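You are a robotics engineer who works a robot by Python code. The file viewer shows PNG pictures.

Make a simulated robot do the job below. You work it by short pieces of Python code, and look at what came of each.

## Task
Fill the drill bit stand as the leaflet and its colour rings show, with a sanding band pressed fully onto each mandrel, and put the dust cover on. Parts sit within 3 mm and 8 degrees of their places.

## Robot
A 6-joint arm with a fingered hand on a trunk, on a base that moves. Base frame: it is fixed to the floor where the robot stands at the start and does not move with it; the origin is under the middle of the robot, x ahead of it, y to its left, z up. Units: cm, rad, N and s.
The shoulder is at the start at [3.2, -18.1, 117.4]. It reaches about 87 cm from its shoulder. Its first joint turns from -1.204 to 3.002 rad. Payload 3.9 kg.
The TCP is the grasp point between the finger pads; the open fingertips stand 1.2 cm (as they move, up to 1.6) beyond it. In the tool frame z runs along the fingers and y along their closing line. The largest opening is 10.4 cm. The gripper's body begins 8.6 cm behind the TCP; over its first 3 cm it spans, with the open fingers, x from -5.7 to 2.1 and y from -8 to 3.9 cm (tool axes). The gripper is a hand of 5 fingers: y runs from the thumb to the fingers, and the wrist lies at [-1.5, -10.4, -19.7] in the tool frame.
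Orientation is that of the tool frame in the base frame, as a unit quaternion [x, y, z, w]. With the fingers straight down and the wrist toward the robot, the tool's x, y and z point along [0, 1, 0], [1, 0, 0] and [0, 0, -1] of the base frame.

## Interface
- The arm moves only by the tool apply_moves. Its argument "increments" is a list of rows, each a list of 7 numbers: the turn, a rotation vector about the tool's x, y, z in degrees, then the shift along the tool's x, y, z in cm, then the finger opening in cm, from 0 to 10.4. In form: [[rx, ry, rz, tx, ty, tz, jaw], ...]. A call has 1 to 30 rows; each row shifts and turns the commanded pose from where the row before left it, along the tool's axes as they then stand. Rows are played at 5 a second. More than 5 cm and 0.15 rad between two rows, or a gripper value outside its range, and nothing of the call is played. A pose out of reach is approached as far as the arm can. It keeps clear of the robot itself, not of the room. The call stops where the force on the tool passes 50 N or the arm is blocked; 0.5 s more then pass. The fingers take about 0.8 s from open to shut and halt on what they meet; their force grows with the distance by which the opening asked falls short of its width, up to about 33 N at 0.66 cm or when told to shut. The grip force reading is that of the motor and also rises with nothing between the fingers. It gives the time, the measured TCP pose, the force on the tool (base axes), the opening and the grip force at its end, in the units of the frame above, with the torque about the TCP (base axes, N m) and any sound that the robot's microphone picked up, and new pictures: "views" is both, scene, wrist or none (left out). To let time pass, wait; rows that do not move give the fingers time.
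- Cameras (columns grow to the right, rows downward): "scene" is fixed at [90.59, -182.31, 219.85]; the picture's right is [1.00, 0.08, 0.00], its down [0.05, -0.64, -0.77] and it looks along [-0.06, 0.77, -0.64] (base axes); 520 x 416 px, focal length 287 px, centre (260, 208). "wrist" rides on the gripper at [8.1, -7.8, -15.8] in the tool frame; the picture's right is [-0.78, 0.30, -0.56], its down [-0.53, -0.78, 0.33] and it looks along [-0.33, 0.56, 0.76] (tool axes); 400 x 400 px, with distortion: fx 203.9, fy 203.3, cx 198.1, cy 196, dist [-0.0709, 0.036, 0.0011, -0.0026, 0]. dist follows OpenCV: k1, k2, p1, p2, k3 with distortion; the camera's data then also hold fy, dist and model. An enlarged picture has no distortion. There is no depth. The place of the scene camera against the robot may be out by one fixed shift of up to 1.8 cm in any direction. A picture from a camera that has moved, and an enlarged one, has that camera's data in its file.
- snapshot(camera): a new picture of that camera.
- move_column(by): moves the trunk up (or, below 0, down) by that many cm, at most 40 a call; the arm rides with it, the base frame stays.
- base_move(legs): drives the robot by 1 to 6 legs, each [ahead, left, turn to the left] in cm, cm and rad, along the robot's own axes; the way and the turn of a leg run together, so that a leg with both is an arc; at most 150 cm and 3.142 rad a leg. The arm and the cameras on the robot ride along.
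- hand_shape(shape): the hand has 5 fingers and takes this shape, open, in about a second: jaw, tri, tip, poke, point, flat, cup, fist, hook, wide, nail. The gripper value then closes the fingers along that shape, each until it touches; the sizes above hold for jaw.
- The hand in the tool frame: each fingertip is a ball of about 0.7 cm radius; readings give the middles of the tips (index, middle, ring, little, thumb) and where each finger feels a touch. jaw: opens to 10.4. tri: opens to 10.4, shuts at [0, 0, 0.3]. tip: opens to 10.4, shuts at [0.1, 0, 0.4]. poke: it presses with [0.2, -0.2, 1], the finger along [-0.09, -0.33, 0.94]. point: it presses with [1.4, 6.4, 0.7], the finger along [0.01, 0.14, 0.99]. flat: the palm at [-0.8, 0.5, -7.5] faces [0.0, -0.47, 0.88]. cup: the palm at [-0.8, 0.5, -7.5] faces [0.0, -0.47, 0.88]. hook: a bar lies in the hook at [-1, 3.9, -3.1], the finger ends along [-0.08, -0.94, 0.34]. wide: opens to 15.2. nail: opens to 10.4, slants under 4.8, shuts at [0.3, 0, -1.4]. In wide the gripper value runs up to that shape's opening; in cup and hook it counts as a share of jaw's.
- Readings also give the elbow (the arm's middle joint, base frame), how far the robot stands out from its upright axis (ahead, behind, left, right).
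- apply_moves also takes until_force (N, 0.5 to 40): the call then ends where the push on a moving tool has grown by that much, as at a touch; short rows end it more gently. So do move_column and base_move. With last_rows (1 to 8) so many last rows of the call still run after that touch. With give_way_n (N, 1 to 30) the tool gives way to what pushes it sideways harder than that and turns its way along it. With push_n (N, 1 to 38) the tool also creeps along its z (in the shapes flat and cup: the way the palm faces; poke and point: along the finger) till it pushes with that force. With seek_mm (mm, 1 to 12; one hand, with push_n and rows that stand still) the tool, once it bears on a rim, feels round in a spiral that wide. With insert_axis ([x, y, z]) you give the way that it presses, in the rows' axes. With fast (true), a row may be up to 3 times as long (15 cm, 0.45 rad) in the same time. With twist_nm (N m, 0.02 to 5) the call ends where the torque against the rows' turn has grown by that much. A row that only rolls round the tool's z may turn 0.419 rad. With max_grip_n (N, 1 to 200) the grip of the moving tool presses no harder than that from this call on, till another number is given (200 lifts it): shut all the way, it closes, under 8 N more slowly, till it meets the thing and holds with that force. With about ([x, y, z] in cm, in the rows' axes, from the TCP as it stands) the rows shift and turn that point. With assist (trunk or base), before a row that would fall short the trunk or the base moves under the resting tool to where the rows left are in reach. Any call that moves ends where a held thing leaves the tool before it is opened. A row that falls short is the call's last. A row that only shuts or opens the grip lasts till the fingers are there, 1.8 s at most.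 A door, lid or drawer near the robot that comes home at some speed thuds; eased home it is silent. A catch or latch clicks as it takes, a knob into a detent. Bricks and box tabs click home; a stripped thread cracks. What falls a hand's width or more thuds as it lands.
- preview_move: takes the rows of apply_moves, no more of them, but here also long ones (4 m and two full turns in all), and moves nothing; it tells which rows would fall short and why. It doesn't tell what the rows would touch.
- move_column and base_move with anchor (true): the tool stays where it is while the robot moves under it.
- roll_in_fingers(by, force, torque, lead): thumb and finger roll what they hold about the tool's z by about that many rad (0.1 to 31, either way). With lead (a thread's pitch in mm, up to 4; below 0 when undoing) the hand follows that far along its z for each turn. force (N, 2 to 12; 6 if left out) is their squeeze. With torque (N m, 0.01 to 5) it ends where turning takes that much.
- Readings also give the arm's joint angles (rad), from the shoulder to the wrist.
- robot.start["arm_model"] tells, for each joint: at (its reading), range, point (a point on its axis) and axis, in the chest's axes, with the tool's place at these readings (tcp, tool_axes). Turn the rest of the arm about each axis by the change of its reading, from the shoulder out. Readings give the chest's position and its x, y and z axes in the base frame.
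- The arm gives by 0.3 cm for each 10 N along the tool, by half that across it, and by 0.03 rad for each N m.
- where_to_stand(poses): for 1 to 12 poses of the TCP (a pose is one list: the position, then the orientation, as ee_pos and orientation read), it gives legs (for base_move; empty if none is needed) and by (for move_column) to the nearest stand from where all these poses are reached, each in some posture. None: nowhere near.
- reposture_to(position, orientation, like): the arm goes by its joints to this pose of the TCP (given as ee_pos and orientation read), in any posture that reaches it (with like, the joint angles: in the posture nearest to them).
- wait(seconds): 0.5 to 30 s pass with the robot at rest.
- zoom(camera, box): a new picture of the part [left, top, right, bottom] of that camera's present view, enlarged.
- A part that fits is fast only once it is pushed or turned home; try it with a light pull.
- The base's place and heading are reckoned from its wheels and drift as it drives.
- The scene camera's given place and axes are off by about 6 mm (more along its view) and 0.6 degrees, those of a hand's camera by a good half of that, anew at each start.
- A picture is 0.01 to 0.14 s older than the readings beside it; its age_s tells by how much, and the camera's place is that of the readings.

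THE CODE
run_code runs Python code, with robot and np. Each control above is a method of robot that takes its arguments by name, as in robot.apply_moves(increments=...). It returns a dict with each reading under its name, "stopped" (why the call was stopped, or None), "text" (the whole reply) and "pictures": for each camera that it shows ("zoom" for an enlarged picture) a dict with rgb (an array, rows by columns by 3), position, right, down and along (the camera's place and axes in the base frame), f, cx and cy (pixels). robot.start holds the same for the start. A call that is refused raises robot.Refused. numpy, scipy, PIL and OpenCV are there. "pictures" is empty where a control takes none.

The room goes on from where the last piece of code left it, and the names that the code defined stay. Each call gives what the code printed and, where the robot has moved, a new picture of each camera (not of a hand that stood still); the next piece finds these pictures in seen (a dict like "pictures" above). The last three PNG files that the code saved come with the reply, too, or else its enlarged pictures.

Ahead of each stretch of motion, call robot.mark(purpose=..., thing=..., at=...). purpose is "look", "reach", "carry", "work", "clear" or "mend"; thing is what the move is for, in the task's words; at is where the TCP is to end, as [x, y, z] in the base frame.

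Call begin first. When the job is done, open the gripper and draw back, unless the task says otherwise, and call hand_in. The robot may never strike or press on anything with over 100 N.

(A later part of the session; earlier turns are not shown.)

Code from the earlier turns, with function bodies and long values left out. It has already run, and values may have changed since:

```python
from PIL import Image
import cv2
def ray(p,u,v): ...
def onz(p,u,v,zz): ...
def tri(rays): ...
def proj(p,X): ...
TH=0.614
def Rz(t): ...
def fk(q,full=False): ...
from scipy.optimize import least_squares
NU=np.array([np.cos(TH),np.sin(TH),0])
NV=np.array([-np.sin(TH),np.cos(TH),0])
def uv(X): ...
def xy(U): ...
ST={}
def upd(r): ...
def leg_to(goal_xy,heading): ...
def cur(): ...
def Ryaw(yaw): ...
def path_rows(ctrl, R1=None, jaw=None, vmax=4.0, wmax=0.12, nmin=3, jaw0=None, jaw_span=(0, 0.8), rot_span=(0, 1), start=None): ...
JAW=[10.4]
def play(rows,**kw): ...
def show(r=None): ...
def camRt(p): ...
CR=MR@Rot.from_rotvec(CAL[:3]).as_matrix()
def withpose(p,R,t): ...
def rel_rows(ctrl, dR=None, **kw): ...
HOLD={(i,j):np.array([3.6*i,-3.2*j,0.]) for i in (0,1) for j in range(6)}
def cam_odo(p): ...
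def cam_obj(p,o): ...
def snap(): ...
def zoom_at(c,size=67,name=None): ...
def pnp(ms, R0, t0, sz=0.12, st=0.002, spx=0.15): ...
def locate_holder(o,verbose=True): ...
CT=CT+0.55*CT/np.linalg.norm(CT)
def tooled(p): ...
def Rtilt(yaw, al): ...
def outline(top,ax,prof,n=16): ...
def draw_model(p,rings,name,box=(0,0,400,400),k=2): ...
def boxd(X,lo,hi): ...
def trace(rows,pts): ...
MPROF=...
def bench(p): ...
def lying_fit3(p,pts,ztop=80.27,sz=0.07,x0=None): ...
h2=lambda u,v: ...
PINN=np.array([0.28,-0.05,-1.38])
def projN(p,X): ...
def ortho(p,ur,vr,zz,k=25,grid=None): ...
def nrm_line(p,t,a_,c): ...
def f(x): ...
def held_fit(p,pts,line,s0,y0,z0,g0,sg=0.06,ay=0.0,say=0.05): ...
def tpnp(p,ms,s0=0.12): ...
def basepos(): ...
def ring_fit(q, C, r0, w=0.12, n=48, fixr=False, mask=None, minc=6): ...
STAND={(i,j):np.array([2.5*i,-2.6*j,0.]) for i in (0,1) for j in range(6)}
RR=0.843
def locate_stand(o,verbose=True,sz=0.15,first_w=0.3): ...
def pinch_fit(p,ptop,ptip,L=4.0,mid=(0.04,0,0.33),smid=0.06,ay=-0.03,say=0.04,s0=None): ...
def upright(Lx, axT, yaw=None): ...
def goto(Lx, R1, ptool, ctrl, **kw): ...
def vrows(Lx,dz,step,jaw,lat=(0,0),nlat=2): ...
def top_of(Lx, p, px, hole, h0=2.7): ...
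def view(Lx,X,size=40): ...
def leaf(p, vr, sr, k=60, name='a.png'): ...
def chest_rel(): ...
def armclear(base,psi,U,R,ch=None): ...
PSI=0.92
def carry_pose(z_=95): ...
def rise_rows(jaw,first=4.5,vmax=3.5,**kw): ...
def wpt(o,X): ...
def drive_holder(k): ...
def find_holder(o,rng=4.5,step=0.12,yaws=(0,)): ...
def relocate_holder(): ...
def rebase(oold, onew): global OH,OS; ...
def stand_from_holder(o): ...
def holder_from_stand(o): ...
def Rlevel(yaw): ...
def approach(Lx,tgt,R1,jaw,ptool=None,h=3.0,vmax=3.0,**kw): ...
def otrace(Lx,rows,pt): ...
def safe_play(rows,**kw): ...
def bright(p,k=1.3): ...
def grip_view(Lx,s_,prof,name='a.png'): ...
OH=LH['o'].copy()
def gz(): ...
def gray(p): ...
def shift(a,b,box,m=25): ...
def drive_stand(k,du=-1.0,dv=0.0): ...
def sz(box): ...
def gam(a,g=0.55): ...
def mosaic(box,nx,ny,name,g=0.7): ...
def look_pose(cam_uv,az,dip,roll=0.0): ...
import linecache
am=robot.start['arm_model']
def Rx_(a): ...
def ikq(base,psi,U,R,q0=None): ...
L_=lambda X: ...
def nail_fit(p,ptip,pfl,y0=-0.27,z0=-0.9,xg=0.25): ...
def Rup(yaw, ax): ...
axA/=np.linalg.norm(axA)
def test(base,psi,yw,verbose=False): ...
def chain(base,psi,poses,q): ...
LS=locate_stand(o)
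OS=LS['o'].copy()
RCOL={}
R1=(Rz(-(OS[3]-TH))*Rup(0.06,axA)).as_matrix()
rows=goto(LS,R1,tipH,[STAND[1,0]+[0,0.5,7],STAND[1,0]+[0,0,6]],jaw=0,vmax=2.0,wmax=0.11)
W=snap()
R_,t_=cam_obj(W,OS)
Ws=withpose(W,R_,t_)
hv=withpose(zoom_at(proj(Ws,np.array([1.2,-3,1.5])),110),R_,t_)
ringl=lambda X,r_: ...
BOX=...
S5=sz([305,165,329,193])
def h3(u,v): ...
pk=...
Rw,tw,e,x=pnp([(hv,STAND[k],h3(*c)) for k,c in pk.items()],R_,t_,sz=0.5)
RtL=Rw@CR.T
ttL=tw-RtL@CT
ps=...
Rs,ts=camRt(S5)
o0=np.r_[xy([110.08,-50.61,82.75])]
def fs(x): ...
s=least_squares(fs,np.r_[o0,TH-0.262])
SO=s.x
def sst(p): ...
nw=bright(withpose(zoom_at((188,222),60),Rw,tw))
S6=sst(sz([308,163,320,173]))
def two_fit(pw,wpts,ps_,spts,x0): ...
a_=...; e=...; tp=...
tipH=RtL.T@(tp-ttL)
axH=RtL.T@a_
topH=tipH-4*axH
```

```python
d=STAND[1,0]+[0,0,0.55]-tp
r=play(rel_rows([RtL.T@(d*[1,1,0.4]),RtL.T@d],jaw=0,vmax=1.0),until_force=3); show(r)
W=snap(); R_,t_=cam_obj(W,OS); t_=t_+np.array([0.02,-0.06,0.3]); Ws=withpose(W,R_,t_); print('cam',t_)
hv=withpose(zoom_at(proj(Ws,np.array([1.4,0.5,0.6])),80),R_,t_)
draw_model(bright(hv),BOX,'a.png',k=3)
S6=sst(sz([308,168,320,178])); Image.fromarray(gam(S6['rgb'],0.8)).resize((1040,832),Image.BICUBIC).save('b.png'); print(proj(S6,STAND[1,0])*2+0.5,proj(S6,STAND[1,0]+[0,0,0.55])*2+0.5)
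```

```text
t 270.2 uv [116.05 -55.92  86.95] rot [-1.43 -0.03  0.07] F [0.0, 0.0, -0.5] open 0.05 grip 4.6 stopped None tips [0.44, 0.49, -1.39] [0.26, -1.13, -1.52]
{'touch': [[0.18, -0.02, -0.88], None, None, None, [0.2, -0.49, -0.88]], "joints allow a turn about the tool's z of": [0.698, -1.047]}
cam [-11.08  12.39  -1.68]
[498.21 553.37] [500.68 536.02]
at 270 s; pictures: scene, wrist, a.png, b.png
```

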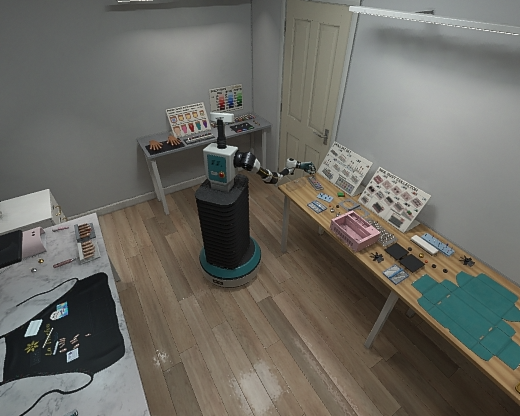

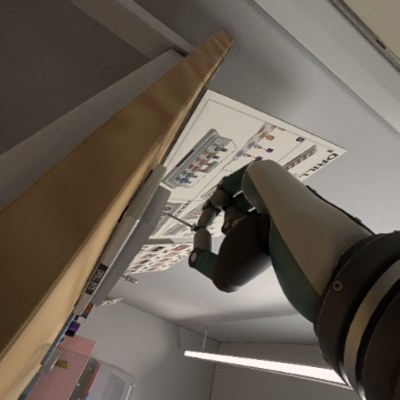

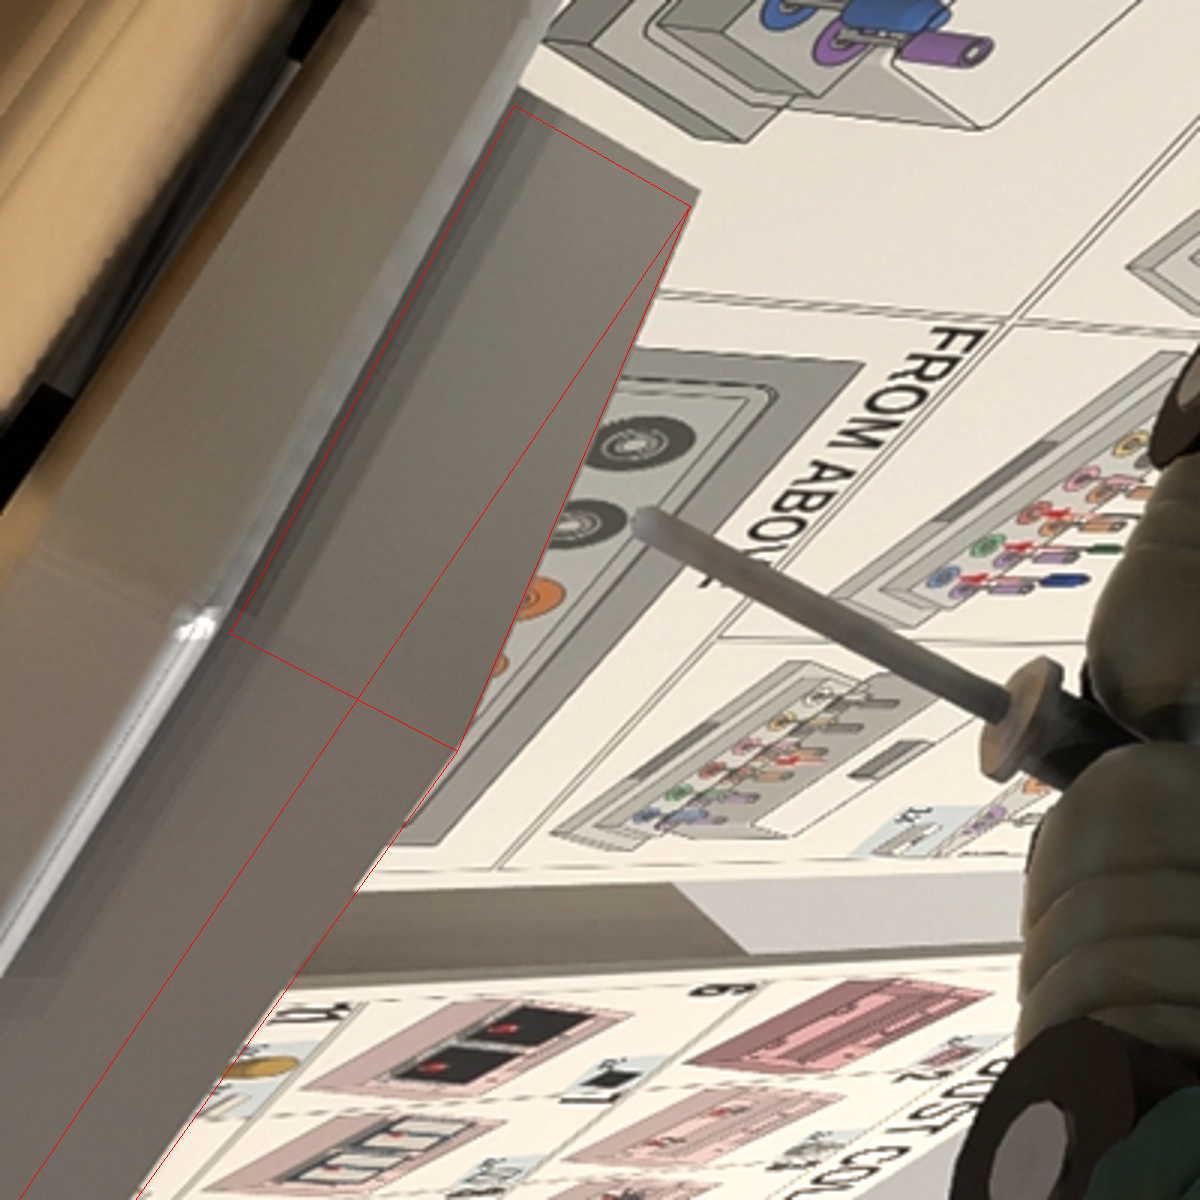

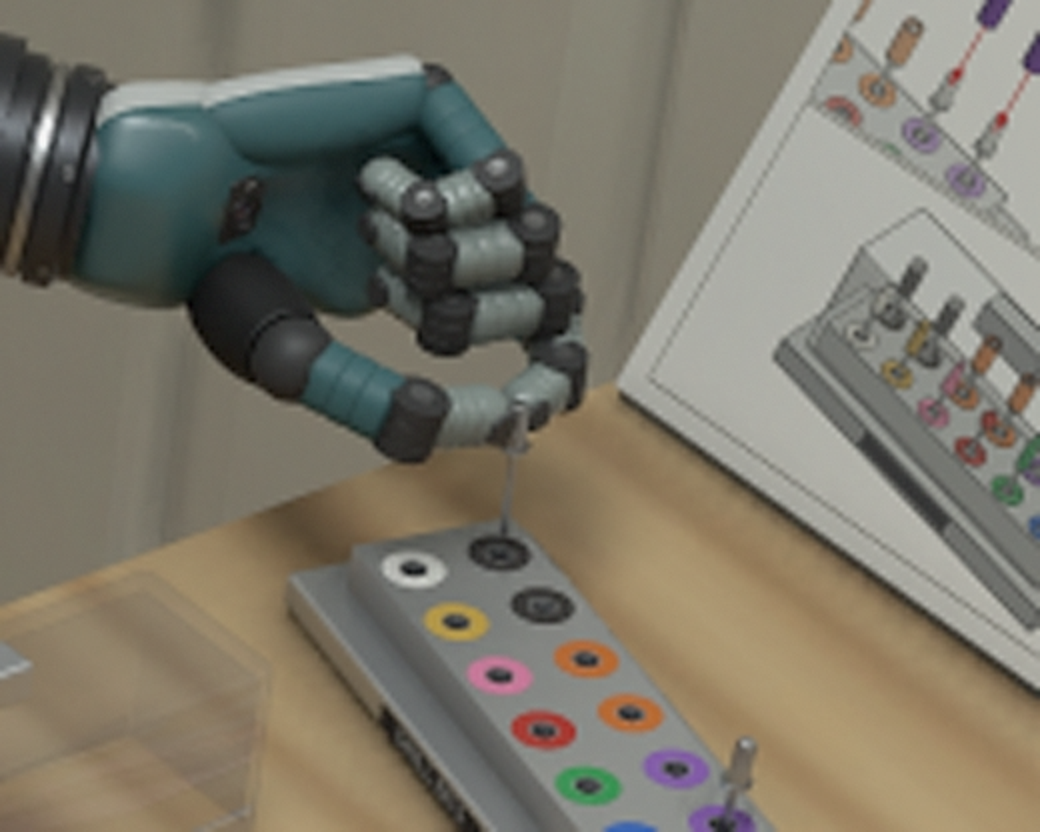

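```python
def f(x):
    q=withpose(hv,R_,t_+x); A=proj(q,np.array([-1.1,1.5,0.])); B=proj(q,np.array([-1.1,-5,0.])); n=np.array([-(B-A)[1],(B-A)[0]]); n/=np.linalg.norm(n)
    return np.r_[(proj(q,np.array([3.6,1.5,0.]))-h3(701,191))/0.4,(A-h3(463,741))/1.0,(h3(135,1195)-A)@n/0.5,x/0.25]
s=least_squares(f,np.zeros(3)); print(s.x,s.fun); tw=t_+s.x; q=withpose(hv,R_,tw)
RtL=R_@CR.T; ttL=tw-RtL@CT; print('tip by hand',ttL+RtL@tipH)
print('tip by two views',tri([ray(q,*h3(630,520)),ray(S6,*h2(504.5,534))]))
```

```text
[ 0.1  -0.21  0.02] [-1.77 -0.61  0.97 -0.58  1.8   0.4  -0.83  0.07]
tip by hand [ 2.69 -0.2   0.7 ]
tip by two views (array([ 2.54, -0.09,  0.66]), [0.018, 0.018])
at 270 s; pictures: none, as the robot has not moved
```

```python
LX=dict(R=R_,t=tw,Rt=RtL,tt=ttL)
r=play(vrows(LX,-2.1,0.21,0,lat=(-0.08,0.12)),until_force=2.5); show(r)
S6=sst(sz([308,168,320,178])); Image.fromarray(gam(S6['rgb'],0.8)).resize((1040,832),Image.BICUBIC).save('b.png'); print('seated top at',proj(S6,STAND[1,0]+[0,0,2.7])*2+0.5)
hv=tooled(zoom_at((185,220),70)); draw_model(bright(hv),outline(topH,axH,MPROF),'a.png')
```

```text
t 273.0 uv [115.8  -55.91  84.74] rot [-1.43 -0.03  0.07] F [-0.8, 0.1, 1.6] open 0.06 grip 4.9 stopped stopped in row 10: the force on the tool changed by as much as was asked; the commanded pose now lies on the row's line, as far along as the tool got tips [0.44, 0.49, -1.39] [0.4, -1.09, -1.51]
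{'touch': [[0.45, -0.03, -0.86], None, None, None, [0.19, -0.42, -0.82]], "joints allow a turn about the tool's z of": [0.524, -1.047], 'stopped in row 10': "the force on the tool changed by as much as was asked; the commanded pose now lies on the row's line, as far along as the tool got"}
seated top at [510.36 467.74]
at 273 s; pictures: scene, wrist, b.png, a.png
```

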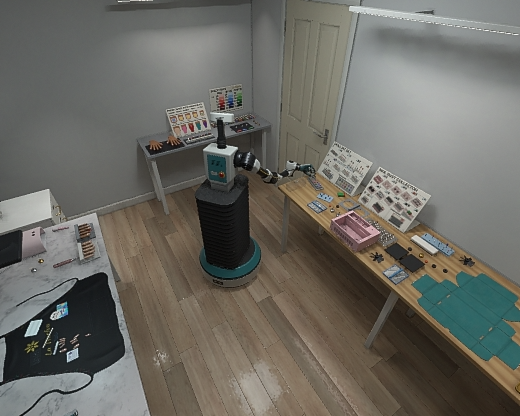

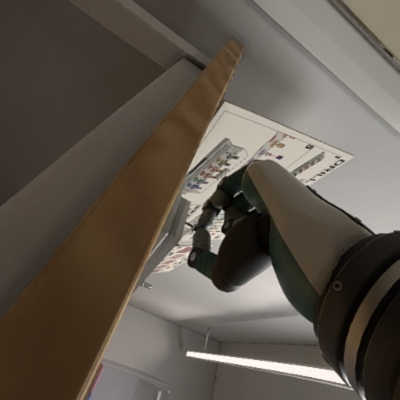

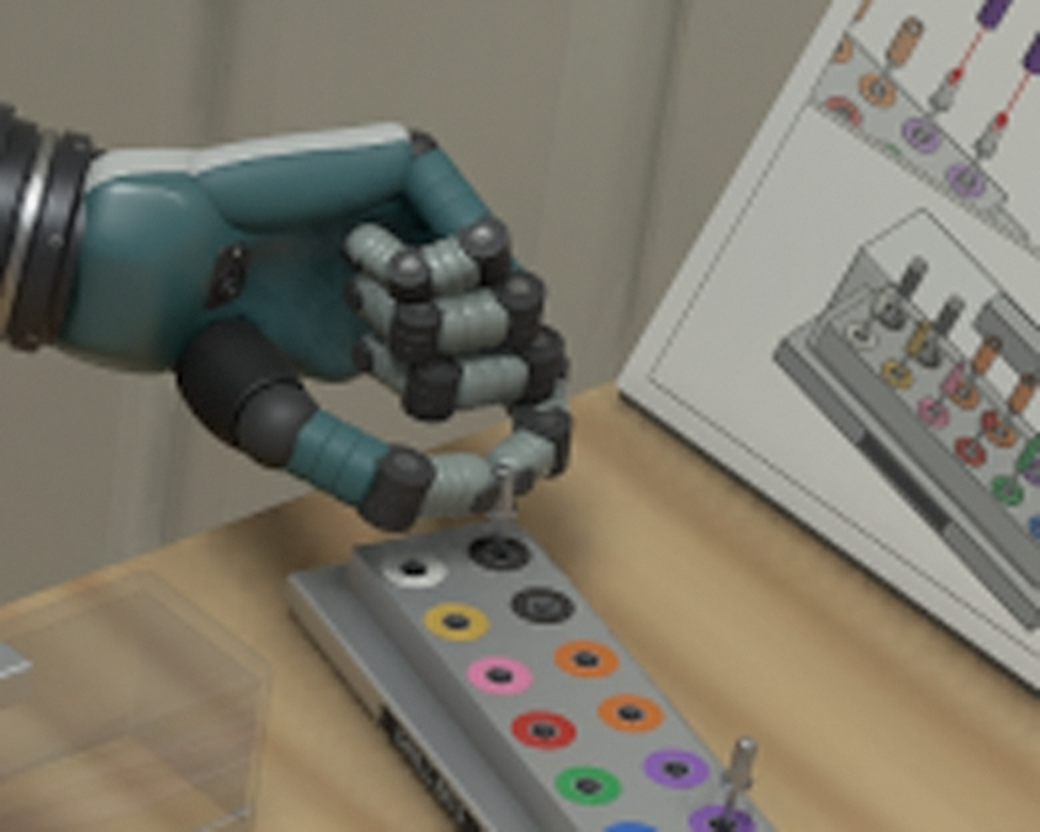

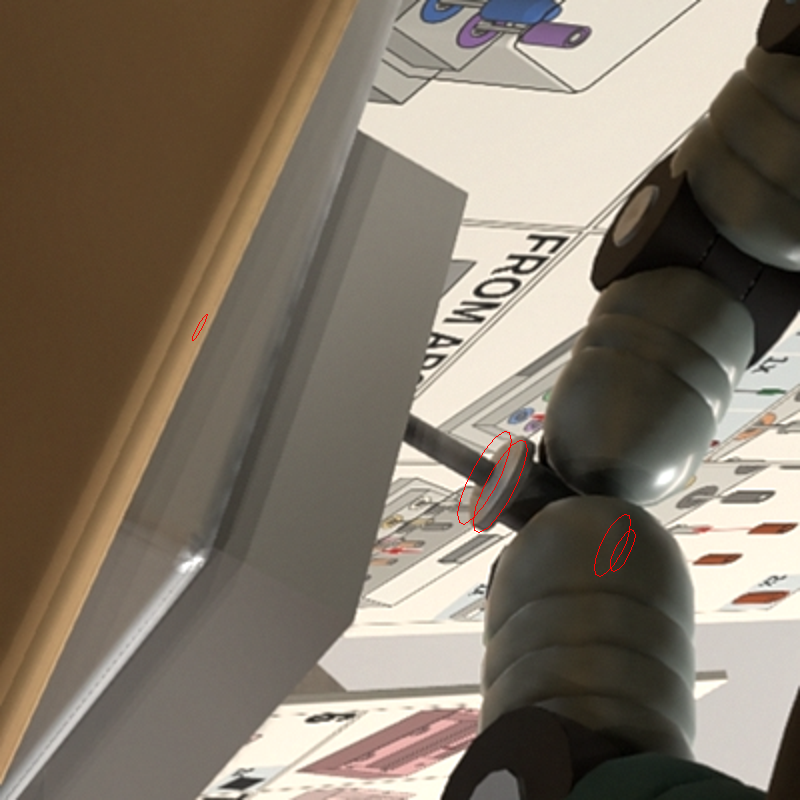

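```python
gC,RC=carry_pose()
robot.mark(purpose="clear",thing="second mandrel",at=[float(v) for v in gC])
r=play([[0,0,0,0,0,0,0.6],[0,0,0,0,0,0,1.1],[0,0,0,0,0,0,1.5]]); show(r)
p,R=cur()
rows=path_rows([p+[0,0,4],p+[0,0,7]+xy([0,1,0]),gC],RC,jaw=1.5,vmax=2.5,wmax=0.14,rot_span=(0.12,1))
print(uv(gC),trace(rows,[PINN,CT])[::2])
r=safe_play(rows)
W=snap(); Wb=bench(W); Image.fromarray(gam(ortho(Wb,(100,124),(-76,-46),82.75,k=35,grid=2),0.7)).save('a.png')
```

```text
t 274.8 uv [115.74 -55.98  84.92] rot [-1.43 -0.03  0.07] F [-0.9, 0.3, -0.4] open 1.47 grip 0.0 stopped None tips [0.41, 1.48, -1.41] [0.33, -1.48, -1.52]
{'mean force': [0.14, 0.21, 0.13], "joints allow a turn about the tool's z of": [0.524, -1.047]}
[113.58 -57.69  95.  ] [[115.6  -54.57  85.16 106.1  -39.03  79.09]
 [115.6  -54.54  86.22 106.09 -38.94  80.3 ]
 [115.57 -54.48  88.   106.01 -37.98  85.71]
 [115.45 -54.52  90.05 105.9  -37.99  92.15]
 [115.16 -54.83  92.14 105.68 -39.47  98.68]
 [114.67 -55.51  93.97 105.31 -42.31 104.31]
 [114.11 -56.4   95.32 104.9  -45.76 108.39]
 [113.65 -57.16  96.15 104.57 -48.7  110.8 ]]
t 278.4 uv [113.76 -57.62  95.01] rot [-0.01 -0.    0.08] F [-0.3, 0.1, 0.1] open 1.47 grip 0.0 stopped None tips [0.41, 1.48, -1.41] [0.33, -1.48, -1.52]
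{"joints allow a turn about the tool's z of": [1.92, -1.396]}
at 278 s; pictures: scene, wrist, a.png
```

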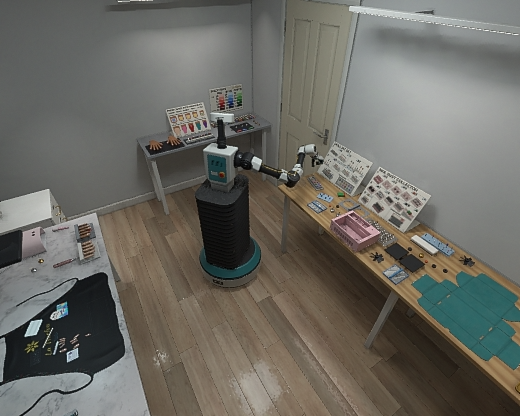

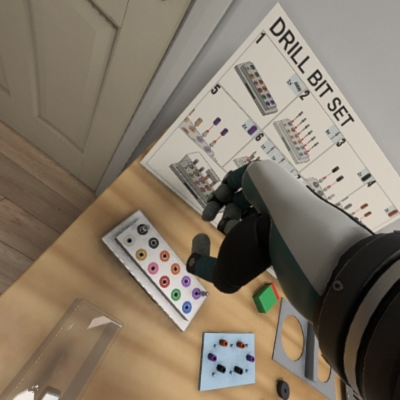

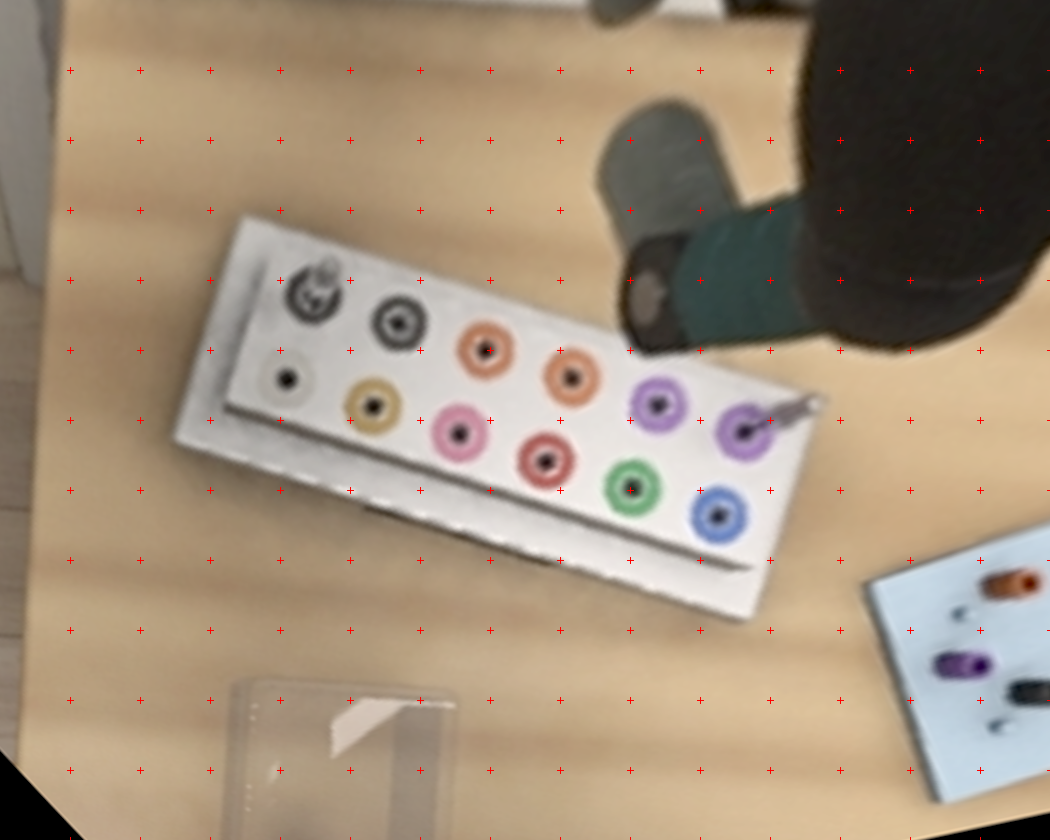

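```python
RCOL[1,3]=RCOL[1,2]; RCOL[1,4]=RCOL[1,5]; RCOL[1,1]=RCOL[1,0]
def find_stand(o,rng=5.5,step=0.15,yaws=np.arange(-0.1,0.101,0.025)):
    W=snap(); im=cv2.GaussianBlur(W['rgb'].astype(np.float32),(0,0),0.8)+8
    ch=im/im.sum(2,keepdims=True); q=withpose(W,*cam_odo(W)); best=[]
    ks=[k for k in STAND if k not in ((0,0),(1,0),(1,1))]; cen=np.mean(list(STAND.values()),0)
    off=[0.6*np.array([np.cos(a),np.sin(a),0]) for a in np.arange(0,6.2,np.pi/3)]
    Xs=np.array([STAND[k]+f for k in ks for f in off]); want=np.array([(RCOL[k]+8)/(RCOL[k]+8).sum() for k in ks for f in off])
    dd=np.array([(a_,b_,0) for a_ in np.arange(-rng,rng+1e-6,step) for b_ in np.arange(-rng,rng+1e-6,step)])
    for dy in yaws:
        Ro=Rz(o[3]+dy).as_matrix(); o0=o[:3]+Rz(o[3]).apply(cen)-Ro@cen
        a_,b_=projN(q,(Xs@Ro.T+o0)[None]+dd[:,None]); a_=np.clip(np.round(a_),0,399).astype(int); b_=np.clip(np.round(b_),0,399).astype(int)
        v=np.exp(-((ch[b_,a_]-want[None])**2).sum(2)/(2*0.035**2)).mean(1)
        i=np.argmax(v); best.append((v[i],np.r_[o0+dd[i],o[3]+dy]))
    return max(best,key=lambda x:x[0])
def relocate_stand():
    sc_,o2=find_stand(OS); Lx=locate_stand(o2)
    print('score',round(float(sc_),2),'stand moved in odometry by',uv(Lx['o'][:3])[:2]-uv(OS[:3])[:2],round(Lx['o'][3]-OS[3],3)); return Lx
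LS=relocate_stand(); OS=LS['o'].copy()
S7=sz([330,205,410,269]); Image.fromarray(gam(S7['rgb'],0.7)).resize((1040,832),Image.LANCZOS).save('a.png')
```

```text
stand 12 rings, max px 0.32 dz,tilt [0.0864, -0.0015, -0.001] tool [ 1.44 -2.99 12.37] [-0.0018, -0.0059, 0.3865]
score 0.53 stand moved in odometry by [0.11 0.05] 0.002
at 278 s; pictures: a.png
```

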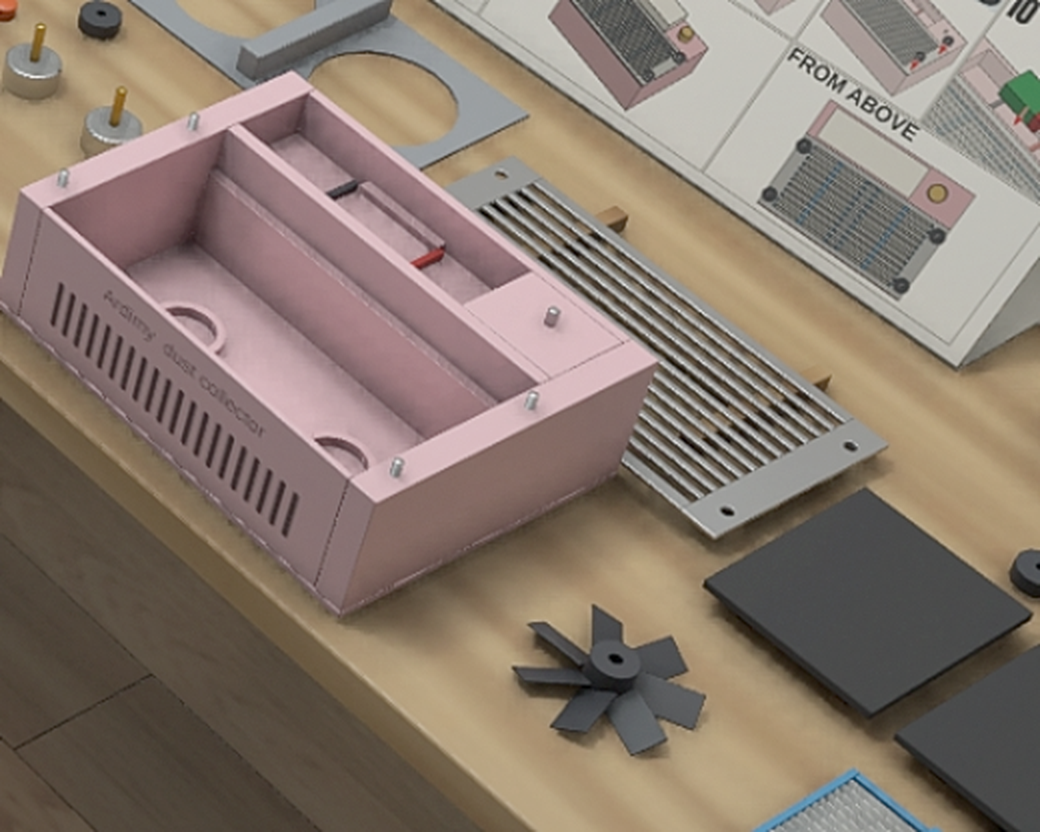

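```python
TH0=0.614; NU0=np.array([np.cos(TH0),np.sin(TH0),0]); NV0=np.array([-np.sin(TH0),np.cos(TH0),0])
def uv0(X): return np.array([X@NU0,X@NV0,X[2]])
OFF=np.zeros(3)
def uv(X): X=np.asarray(X,float)-OFF; return np.array([X@NU,X@NV,X[2]])
def xyv(U): return NU*U[0]+NV*U[1]+np.array([0,0,U[2] if len(U)>2 else 0])
def xy(U): return OFF+xyv(U)
def bench(p):
    Rc,tc=cam_odo(p); B=Rz(-TH).as_matrix(); return withpose(p,B@Rc,B@(tc-OFF))
def anchor_stand(o):
    # tie my bench frame to the stand as now seen
    global TH,NU,NV,OFF,OS,OH
    TH=o[3]+0.262; NU=np.array([np.cos(TH),np.sin(TH),0]); NV=np.array([-np.sin(TH),np.cos(TH),0])
    OFF=np.r_[(o[:3]-xyv([110.08,-50.61]))[:2],0]; OS=o.copy(); OH=holder_from_stand(o)
def anchor_holder(o): anchor_stand(stand_from_holder(o))
anchor_stand(OS); print('base',basepos(),'holder',uv(OH[:3]),OH[3]-TH)
SC=robot.snapshot(camera='scene')['pictures']['scene']
def old(px,z_): return uv0(onz(SC,270+px[0]*180/1560-0.5,130+px[1]*144/1248-0.5,z_))
def new(px,z_): return uv0(onz(S7,*h2(*px),z_))
for n,a,b,z_ in [('FR',(817,972),(378,503),87.5),('BR',(990,872),(658,362),87.5),('FL',(563,770),(18,188),87.5),('BL',(737,687),(293,71),87.5),('g rear R',(1152,915),(888,446),81.4),('g front R',(1055,987),(715,537),81.4),('plate',(1098,975),(865,489),81.5)]:
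    print(n,old(a,z_),new(b,z_),new(b,z_)-old(a,z_))
print('bench front edge',new((0,372),80),new((350,690),80))
```

```text
base (array([ 35.61, -36.49]), np.float64(0.665)) holder [ 131.06 -144.81   81.62] 0.0050000000000000044
FR [  89.78 -126.46   87.5 ] [  85.94 -126.15   87.5 ] [-3.84  0.31  0.  ]
BR [ 108.96 -125.69   87.5 ] [ 105.19 -126.34   87.5 ] [-3.77 -0.66  0.  ]
FL [  88.91 -100.23   87.5 ] [ 86.31 -99.94  87.5 ] [-2.6   0.29  0.  ]
BL [108.4  -99.76  87.5 ] [ 105.81 -100.32   87.5 ] [-2.59 -0.56  0.  ]
g rear R [ 122.49 -132.     81.4 ] [ 116.81 -133.17   81.4 ] [-5.67 -1.17  0.  ]
g front R [ 109.71 -133.35   81.4 ] [ 104.13 -132.98   81.4 ] [-5.58  0.37  0.  ]
plate [ 113.44 -134.22   81.5 ] [ 113.2  -134.65   81.5 ] [-0.24 -0.42  0.  ]
bench front edge [  82.31 -104.82   80.  ] [  82.27 -130.15   80.  ]
at 278 s; pictures: none, as the robot has not moved
```

```python
robot.mark(purpose="mend",thing="push the pink box and the grille back to their places",at=[float(v) for v in xy([84.5,-121,84.7])])
r=upd(robot.hand_shape(shape='tri')); JAW[0]=10.4
r=upd(robot.base_move(legs=[leg_to(xy([20,-122,0]),TH+PSI)])); show(r); print(basepos())
W=snap(); Wb=bench(W); print(Wb['position'])
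Image.fromarray(gam(ortho(Wb,(78,112),(-138,-98),87.5,k=28,grid=2),0.7)).save('a.png')
```

```text
t 285.8 uv [  97.38 -121.92   95.06] rot [-0.   -0.01  0.37] F [-0.5, 0.6, 0.0] open 10.29 grip 0.0 stopped None tips [0.82, 5.7, 0.44] [0.02, -6.04, 0.22]
(array([  20.34, -123.58]), np.float64(0.909))
[  86.29 -116.84  111.41]
at 286 s; pictures: scene, wrist, a.png
```

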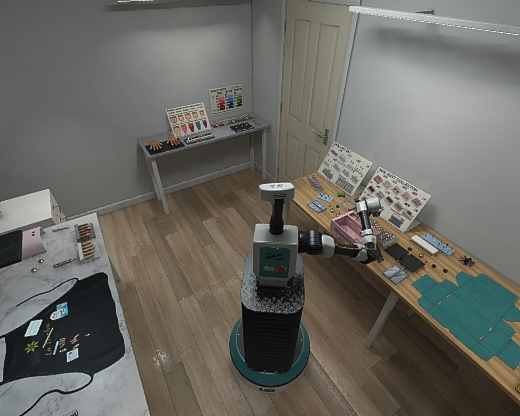

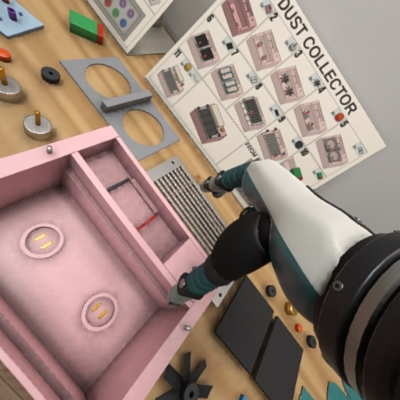

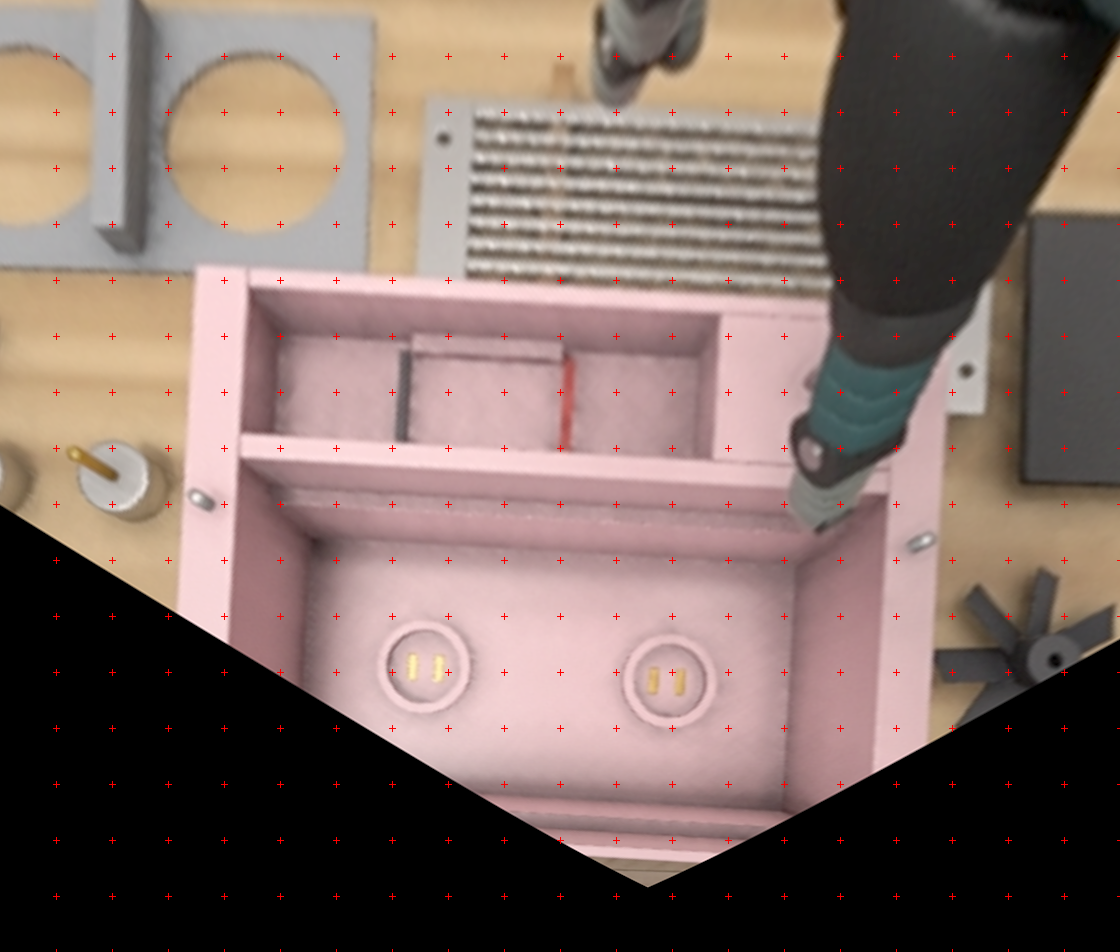

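```python
RB=Ryaw(-0.03); g=xy([90.8,-122.5,85.7])
print(armclear(*basepos(),uv(g),RB),armclear(*basepos(),uv(g)+[4.5,0,0],RB))
r=safe_play(path_rows([g+[0,0,8],g+[0,0,4],g],RB,jaw=0.5,vmax=2.2,rot_span=(0,0.7),jaw_span=(0,0.5)),max_grip_n=12)
r=play(path_rows([cur()[0]+xyv([4.5,0,0])],jaw=0.5,vmax=0.55),until_force=12); show(r); print(r['fingertips'])
S8=sz([330,205,410,269]); Image.fromarray(gam(S8['rgb'],0.7)).resize((1040,832),Image.LANCZOS).save('a.png')
```

```text
q2 1.02 q4 1.83 e0.0 box 18.4 tab 22.3 q2 0.90 q4 1.61 e0.0 box 16.5 tab 20.3
Traceback (most recent call last):
  File "code201", line 3, in <module>
    r=safe_play(path_rows([g+[0,0,8],g+[0,0,4],g],RB,jaw=0.5,vmax=2.2,rot_span=(0,0.7),jaw_span=(0,0.5)),max_grip_n=12)
  File "code120", line 22, in safe_play
    if not pv.startswith('every'): raise RuntimeError(pv)
                                   ^^^^^^^^^^^^^^^^^^^^^^
RuntimeError: would fall short: row 3 (row 3: the arm can't take that pose from this posture; short by 0.7 cm and 0.035 rad; another posture of the arm reaches the last pose; with assist the robot looks for a place from which the rows are in reach)
at 286 s; pictures: scene, wrist
```

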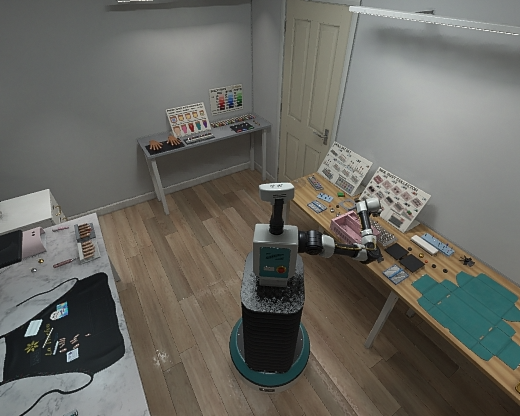

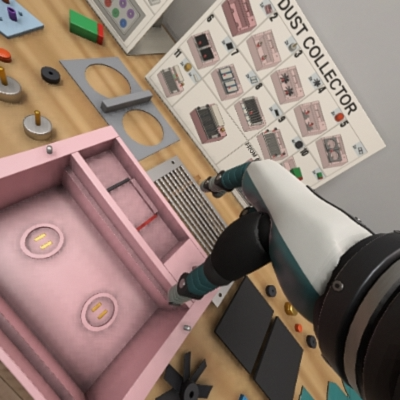

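```python
RB=Rtilt(-0.05,0.1)
rows=path_rows([g+xyv([3,0,8]),g+[0,0,4],g],RB,jaw=0.5,vmax=2.2,rot_span=(0,0.5),jaw_span=(0,0.5),wmax=0.14)
r=safe_play(rows,max_grip_n=12)
r=play(path_rows([cur()[0]+xyv([4.5,0,0])],jaw=0.5,vmax=0.55),until_force=12); show(r); print(r['fingertips'])
S8=sz([330,205,410,269]); Image.fromarray(gam(S8['rgb'],0.7)).resize((1040,832),Image.LANCZOS).save('a.png')
```

```text
t 288.0 uv [  90.53 -122.65   86.52] rot [-0.1  -0.02 -0.05] F [-9.0, -6.3, 12.1] open 0.3 grip 0.0 stopped None tips [0.78, 1.05, 0.34] [0.03, -1.01, 0.31]
{'touch': [None, [-0.78, 3.8, -2.01], None, None, None], "joints allow a turn about the tool's z of": [0.873, -0.524]}
t 290.8 uv [  95.02 -122.59   86.16] rot [-0.1  -0.02 -0.06] F [-7.2, -7.0, 9.3] open 0.47 grip 0.1 stopped None tips [0.78, 1.05, 0.34] [0.03, -1.01, 0.31]
{'touch': [None, [-0.63, 4.42, -2.39], None, None, None], "joints allow a turn about the tool's z of": [1.571, -1.92]}
[[0.78, 1.05, 0.34], [-0.99, 1.04, 0.38], [-2.49, -0.76, -5.52], [-3.67, -0.76, -6.17], [0.03, -1.01, 0.31]]
at 291 s; pictures: scene, wrist, a.png
```

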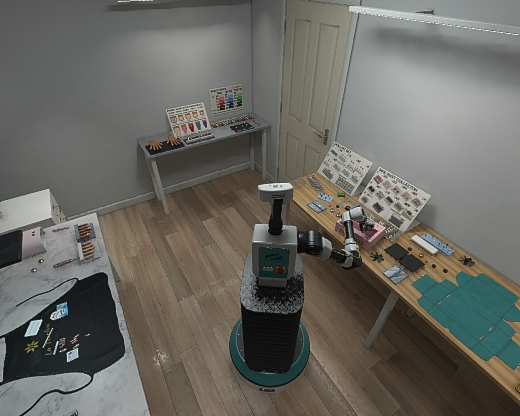

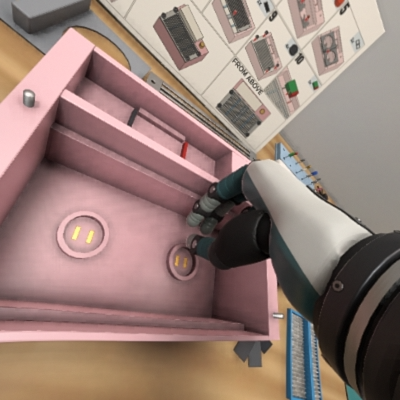

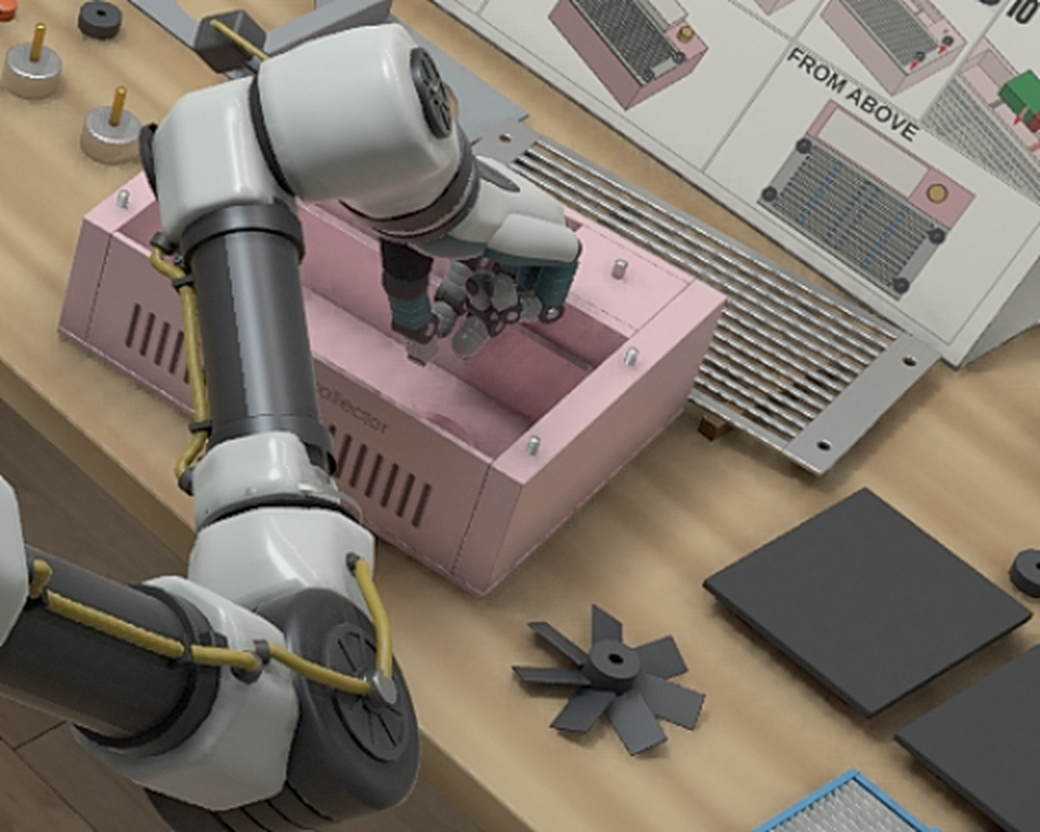

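```python
def new(px,z_): return uv0(onz(S8,*h2(*px),z_))
for n,a,b,z_ in [('FR',(817,972),(522,485),87.5),('BR',(990,872),(728,295),87.5),('FL',(563,770),(83,214),87.5),('g rear R',(1152,915),(946,352),81.4),('g front R',(1055,987),(820,473),81.4),('g hole L',(877,751),(506,137),81.4),('plate',(1098,975),(865,489),81.5)]:
    print(n,old(a,z_),new(b,z_),new(b,z_)-old(a,z_))
S9=sz([355,208,405,248]); Image.fromarray(gam(S9['rgb'],0.7)).resize((1040,832),Image.LANCZOS).save('a.png')
```

```text
FR [  89.78 -126.46   87.5 ] [  92.84 -128.87   87.5 ] [ 3.06 -2.41  0.  ]
BR [ 108.96 -125.69   87.5 ] [ 112.13 -124.8    87.5 ] [3.17 0.89 0.  ]
FL [  88.91 -100.23   87.5 ] [  87.88 -103.25   87.5 ] [-1.03 -3.02  0.  ]
g rear R [ 122.49 -132.     81.4 ] [ 125.14 -130.14   81.4 ] [2.66 1.86 0.  ]
g front R [ 109.71 -133.35   81.4 ] [ 112.25 -132.69   81.4 ] [2.54 0.66 0.  ]
g hole L [ 118.84 -107.25   81.4 ] [ 118.27 -106.04   81.4 ] [-0.57  1.22  0.  ]
plate [ 113.44 -134.22   81.5 ] [ 113.2  -134.66   81.5 ] [-0.24 -0.44  0.  ]
at 291 s; pictures: a.png
```

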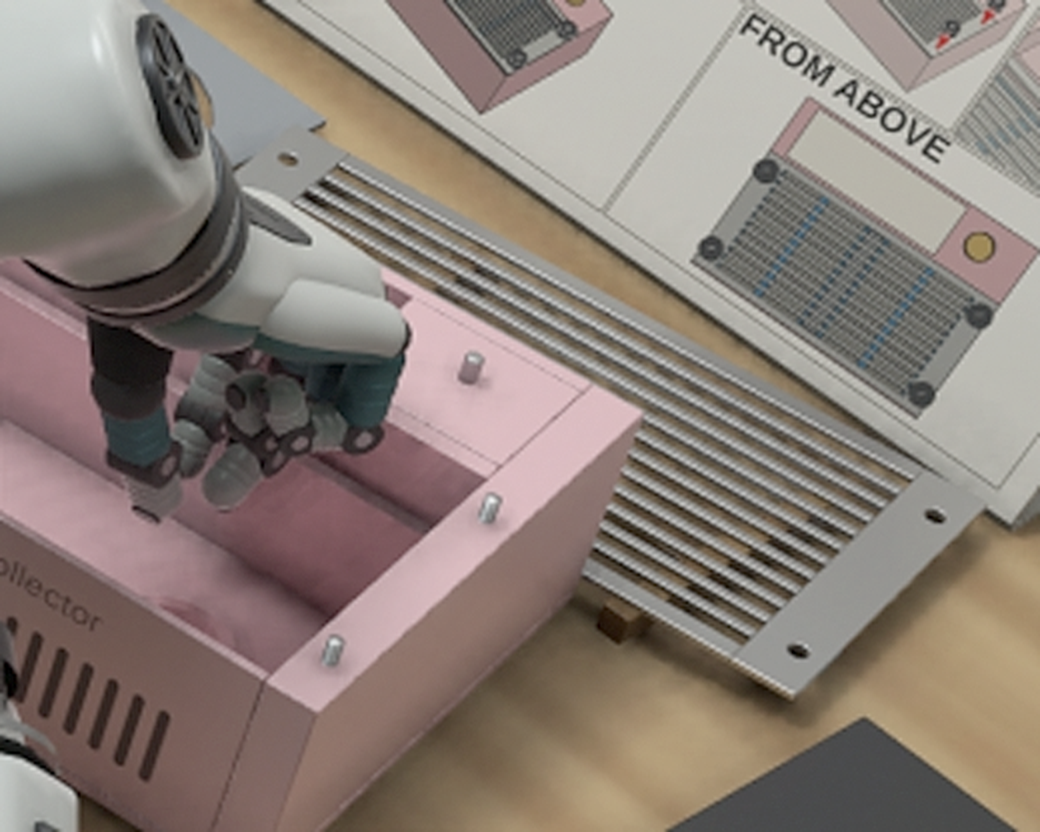

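```python
PT=np.array([0.0,0.3,0.35])   # where a drum sits in the three-finger grip
for psi in (0.92,1.05,1.15):
    for k in [(0,3),(1,2)]:
        U=uv(wpt(OH,HOLD[k]))+[0,0,2.5]
        for du,dv in [(0,4),(0,10),(0,16),(0,22)]:
            base=(49,U[1]-dv); q,e,pts=ikq(base,psi,U,Ryaw(0.65 if k[0]==0 else 0.3)); q2,e2,_=ikq(base,psi,np.r_[np.array(base)+Rz(psi-0.92).apply([77,2,0])[:2],95],Ryaw(psi-0.54))
            print(psi,k,dv,np.round(q,2),round(e,2),pts[3].round(0))
```

```text
Traceback (most recent call last):
  File "code172", line 3, in ikq
    q,e,pts=ik(xy(U),R.as_matrix(),q0=np.array([0.6,0.7,0,1.25,0.4,-1.25,0.4]) if q0 is None else q0,cp=cp,ca=ca)
            ~~^^^^^^^^^^^^^^^^^^^^^^^^^^^^^^^^^^^^^^^^^^^^^^^^^^^^^^^^^^^^^^^^^^^^^^^^^^^^^^^^^^^^^^^^^^^^^^^^^^^
  File "code8", line 19, in ik
    s=least_squares(f,x0,bounds=(RNG[idx,0],RNG[idx,1]))
  File "code8", line 16, in f
    q=np.zeros(7); q[idx]=x; p,R=fk(q)
                                 ~~^^^
  File "code7", line 10, in fk
    pts.append(R@PT[i]+t)
               ~^~~~~~
ValueError: matmul: Input operand 1 does not have enough dimensions (has 0, gufunc core with signature (n?,k),(k,m?)->(n?,m?) requires 1)
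at 291 s; pictures: none, as the robot has not moved
```

```python
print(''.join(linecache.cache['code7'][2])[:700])
PT=np.array(am['point'],float); GT=np.array([0.0,0.3,0.35])
print(fk(np.array(ST['joint angles']))[0]@np.array(ST['chest axes'])+ST['chest position'],ST['ee_pos'])
for psi in (0.92,1.05,1.15):
    for k in [(0,3),(1,2)]:
        U=uv(wpt(OH,HOLD[k]))+[0,0,2.5]
        for du,dv in [(0,4),(0,10),(0,16),(0,22)]:
            base=(49,U[1]-dv); q,e,pts=ikq(base,psi,U,Ryaw(0.65 if k[0]==0 else 0.3))
            print(psi,k,dv,np.round(q,2),round(e,2),pts[3].round(0))
```

```text
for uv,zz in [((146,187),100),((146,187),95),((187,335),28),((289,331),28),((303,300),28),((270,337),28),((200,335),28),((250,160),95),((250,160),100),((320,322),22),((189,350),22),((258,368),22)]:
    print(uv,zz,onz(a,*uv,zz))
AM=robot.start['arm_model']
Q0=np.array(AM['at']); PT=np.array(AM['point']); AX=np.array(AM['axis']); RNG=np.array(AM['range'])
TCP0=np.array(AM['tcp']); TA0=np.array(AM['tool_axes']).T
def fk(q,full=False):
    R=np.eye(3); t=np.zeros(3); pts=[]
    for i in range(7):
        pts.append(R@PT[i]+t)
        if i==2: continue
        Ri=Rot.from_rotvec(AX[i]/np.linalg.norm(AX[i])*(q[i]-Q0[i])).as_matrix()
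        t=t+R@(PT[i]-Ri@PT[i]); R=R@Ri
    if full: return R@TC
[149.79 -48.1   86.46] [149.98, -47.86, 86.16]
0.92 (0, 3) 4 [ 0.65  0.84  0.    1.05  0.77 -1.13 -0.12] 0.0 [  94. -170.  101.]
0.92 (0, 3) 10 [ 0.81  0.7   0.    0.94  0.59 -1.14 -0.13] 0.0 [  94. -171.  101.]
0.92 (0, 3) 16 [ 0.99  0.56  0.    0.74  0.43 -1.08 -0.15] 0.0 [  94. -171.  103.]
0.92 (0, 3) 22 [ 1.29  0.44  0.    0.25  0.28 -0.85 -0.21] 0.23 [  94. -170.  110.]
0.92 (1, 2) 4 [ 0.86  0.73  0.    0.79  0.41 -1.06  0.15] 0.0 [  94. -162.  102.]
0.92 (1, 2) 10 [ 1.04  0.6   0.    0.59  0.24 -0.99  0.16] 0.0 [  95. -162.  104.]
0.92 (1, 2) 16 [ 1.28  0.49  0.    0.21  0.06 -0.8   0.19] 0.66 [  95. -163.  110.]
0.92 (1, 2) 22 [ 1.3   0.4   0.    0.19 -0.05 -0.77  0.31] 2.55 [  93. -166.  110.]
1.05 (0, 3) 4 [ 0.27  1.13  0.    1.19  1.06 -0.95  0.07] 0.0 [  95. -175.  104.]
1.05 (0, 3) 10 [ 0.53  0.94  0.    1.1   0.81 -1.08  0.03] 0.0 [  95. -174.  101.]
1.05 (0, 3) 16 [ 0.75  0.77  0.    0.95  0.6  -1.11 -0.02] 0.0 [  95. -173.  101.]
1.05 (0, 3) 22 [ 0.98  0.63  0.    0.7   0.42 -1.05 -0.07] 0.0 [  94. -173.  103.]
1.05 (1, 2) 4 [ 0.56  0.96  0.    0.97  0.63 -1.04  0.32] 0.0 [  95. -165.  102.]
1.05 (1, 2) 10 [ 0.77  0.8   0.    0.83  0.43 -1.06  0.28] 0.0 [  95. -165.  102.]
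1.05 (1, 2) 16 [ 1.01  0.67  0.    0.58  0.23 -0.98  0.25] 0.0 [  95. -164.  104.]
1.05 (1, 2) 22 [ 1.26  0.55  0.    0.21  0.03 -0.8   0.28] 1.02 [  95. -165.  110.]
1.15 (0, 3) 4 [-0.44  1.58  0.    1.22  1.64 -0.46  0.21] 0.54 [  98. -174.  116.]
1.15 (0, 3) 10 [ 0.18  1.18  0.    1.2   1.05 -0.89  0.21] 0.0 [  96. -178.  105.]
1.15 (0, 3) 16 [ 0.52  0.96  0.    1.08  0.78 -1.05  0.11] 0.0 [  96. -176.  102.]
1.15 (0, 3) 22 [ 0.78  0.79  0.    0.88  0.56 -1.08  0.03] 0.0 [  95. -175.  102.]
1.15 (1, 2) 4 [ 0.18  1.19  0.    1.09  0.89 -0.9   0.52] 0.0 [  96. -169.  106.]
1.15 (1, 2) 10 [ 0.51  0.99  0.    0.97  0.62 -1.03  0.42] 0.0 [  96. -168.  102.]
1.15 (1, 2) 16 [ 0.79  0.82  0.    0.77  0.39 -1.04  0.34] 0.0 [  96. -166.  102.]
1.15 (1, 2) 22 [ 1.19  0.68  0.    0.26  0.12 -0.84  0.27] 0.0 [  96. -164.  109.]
at 291 s; pictures: none, as the robot has not moved
```

```python
def drive_holder(k,dv=-4.5):
    U=uv(wpt(OH,HOLD[k])); g=xy([min(U[0]-83,uv(OH[:3])[0]-81.5),U[1]+dv,0])
    r=upd(robot.base_move(legs=[leg_to(g,TH+PSI)])); show(r); print('base',basepos()); return r
def relocate_holder():
    sc_,o2=find_holder(OH,yaws=np.arange(-0.08,0.081,0.02)); Lx=locate_holder(o2)
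    print('score',round(float(sc_),2),'holder moved in odometry by',(uv(Lx['o'][:3])-uv(OH[:3]))[:2],round(Lx['o'][3]-OH[3],3)); anchor_holder(Lx['o']); print('base',basepos()); return Lx
K=(0,3); gC,RC=carry_pose(); p,R=cur()
robot.mark(purpose="reach",thing="third mandrel",at=[float(v) for v in wpt(OH,HOLD[K]+[0,0,2.5])])
r=safe_play(path_rows([p+xyv([-2,0,1.5]),p+xyv([-1,0,6]),gC],RC,jaw=1.2,vmax=3,rot_span=(0.4,1),wmax=0.14))
r=drive_holder(K); LH=relocate_holder()
hv=view(LH,HOLD[K]+[0,0,1.5],45); draw_model(bright(hv),outline(HOLD[K]+[0,0,2.73],np.array([0,0,-1.]),MPROF),'a.png')
```

```text
t 293.0 uv [  97.89 -122.57   94.47] rot [0.01 0.03 0.37] F [-0.4, -0.3, 0.3] open 1.02 grip 0.0 stopped None tips [0.96, 1.3, 0.44] [0.03, -1.38, 0.25]
{"joints allow a turn about the tool's z of": [1.92, -1.222]}
t 296.9 uv [ 125.67 -157.81   94.41] rot [0.01 0.02 0.37] F [0.4, 0.3, -0.3] open 1.02 grip 0.2 stopped None tips [0.96, 1.3, 0.44] [0.03, -1.38, 0.25]
base (array([  48.4 , -159.14]), np.float64(0.911))
holder 11 holes, max px 0.11 dz,tilt [-0.0652, -0.0001, -0.0] tool [ -3.26 -10.63  12.8 ] [0.0059, 0.0253, 0.3951]
score 6.44 holder moved in odometry by [-1.94 -2.42] -0.03
base (array([  50.73, -159.12]), np.float64(0.94))
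at 297 s; pictures: scene, wrist, a.png
```

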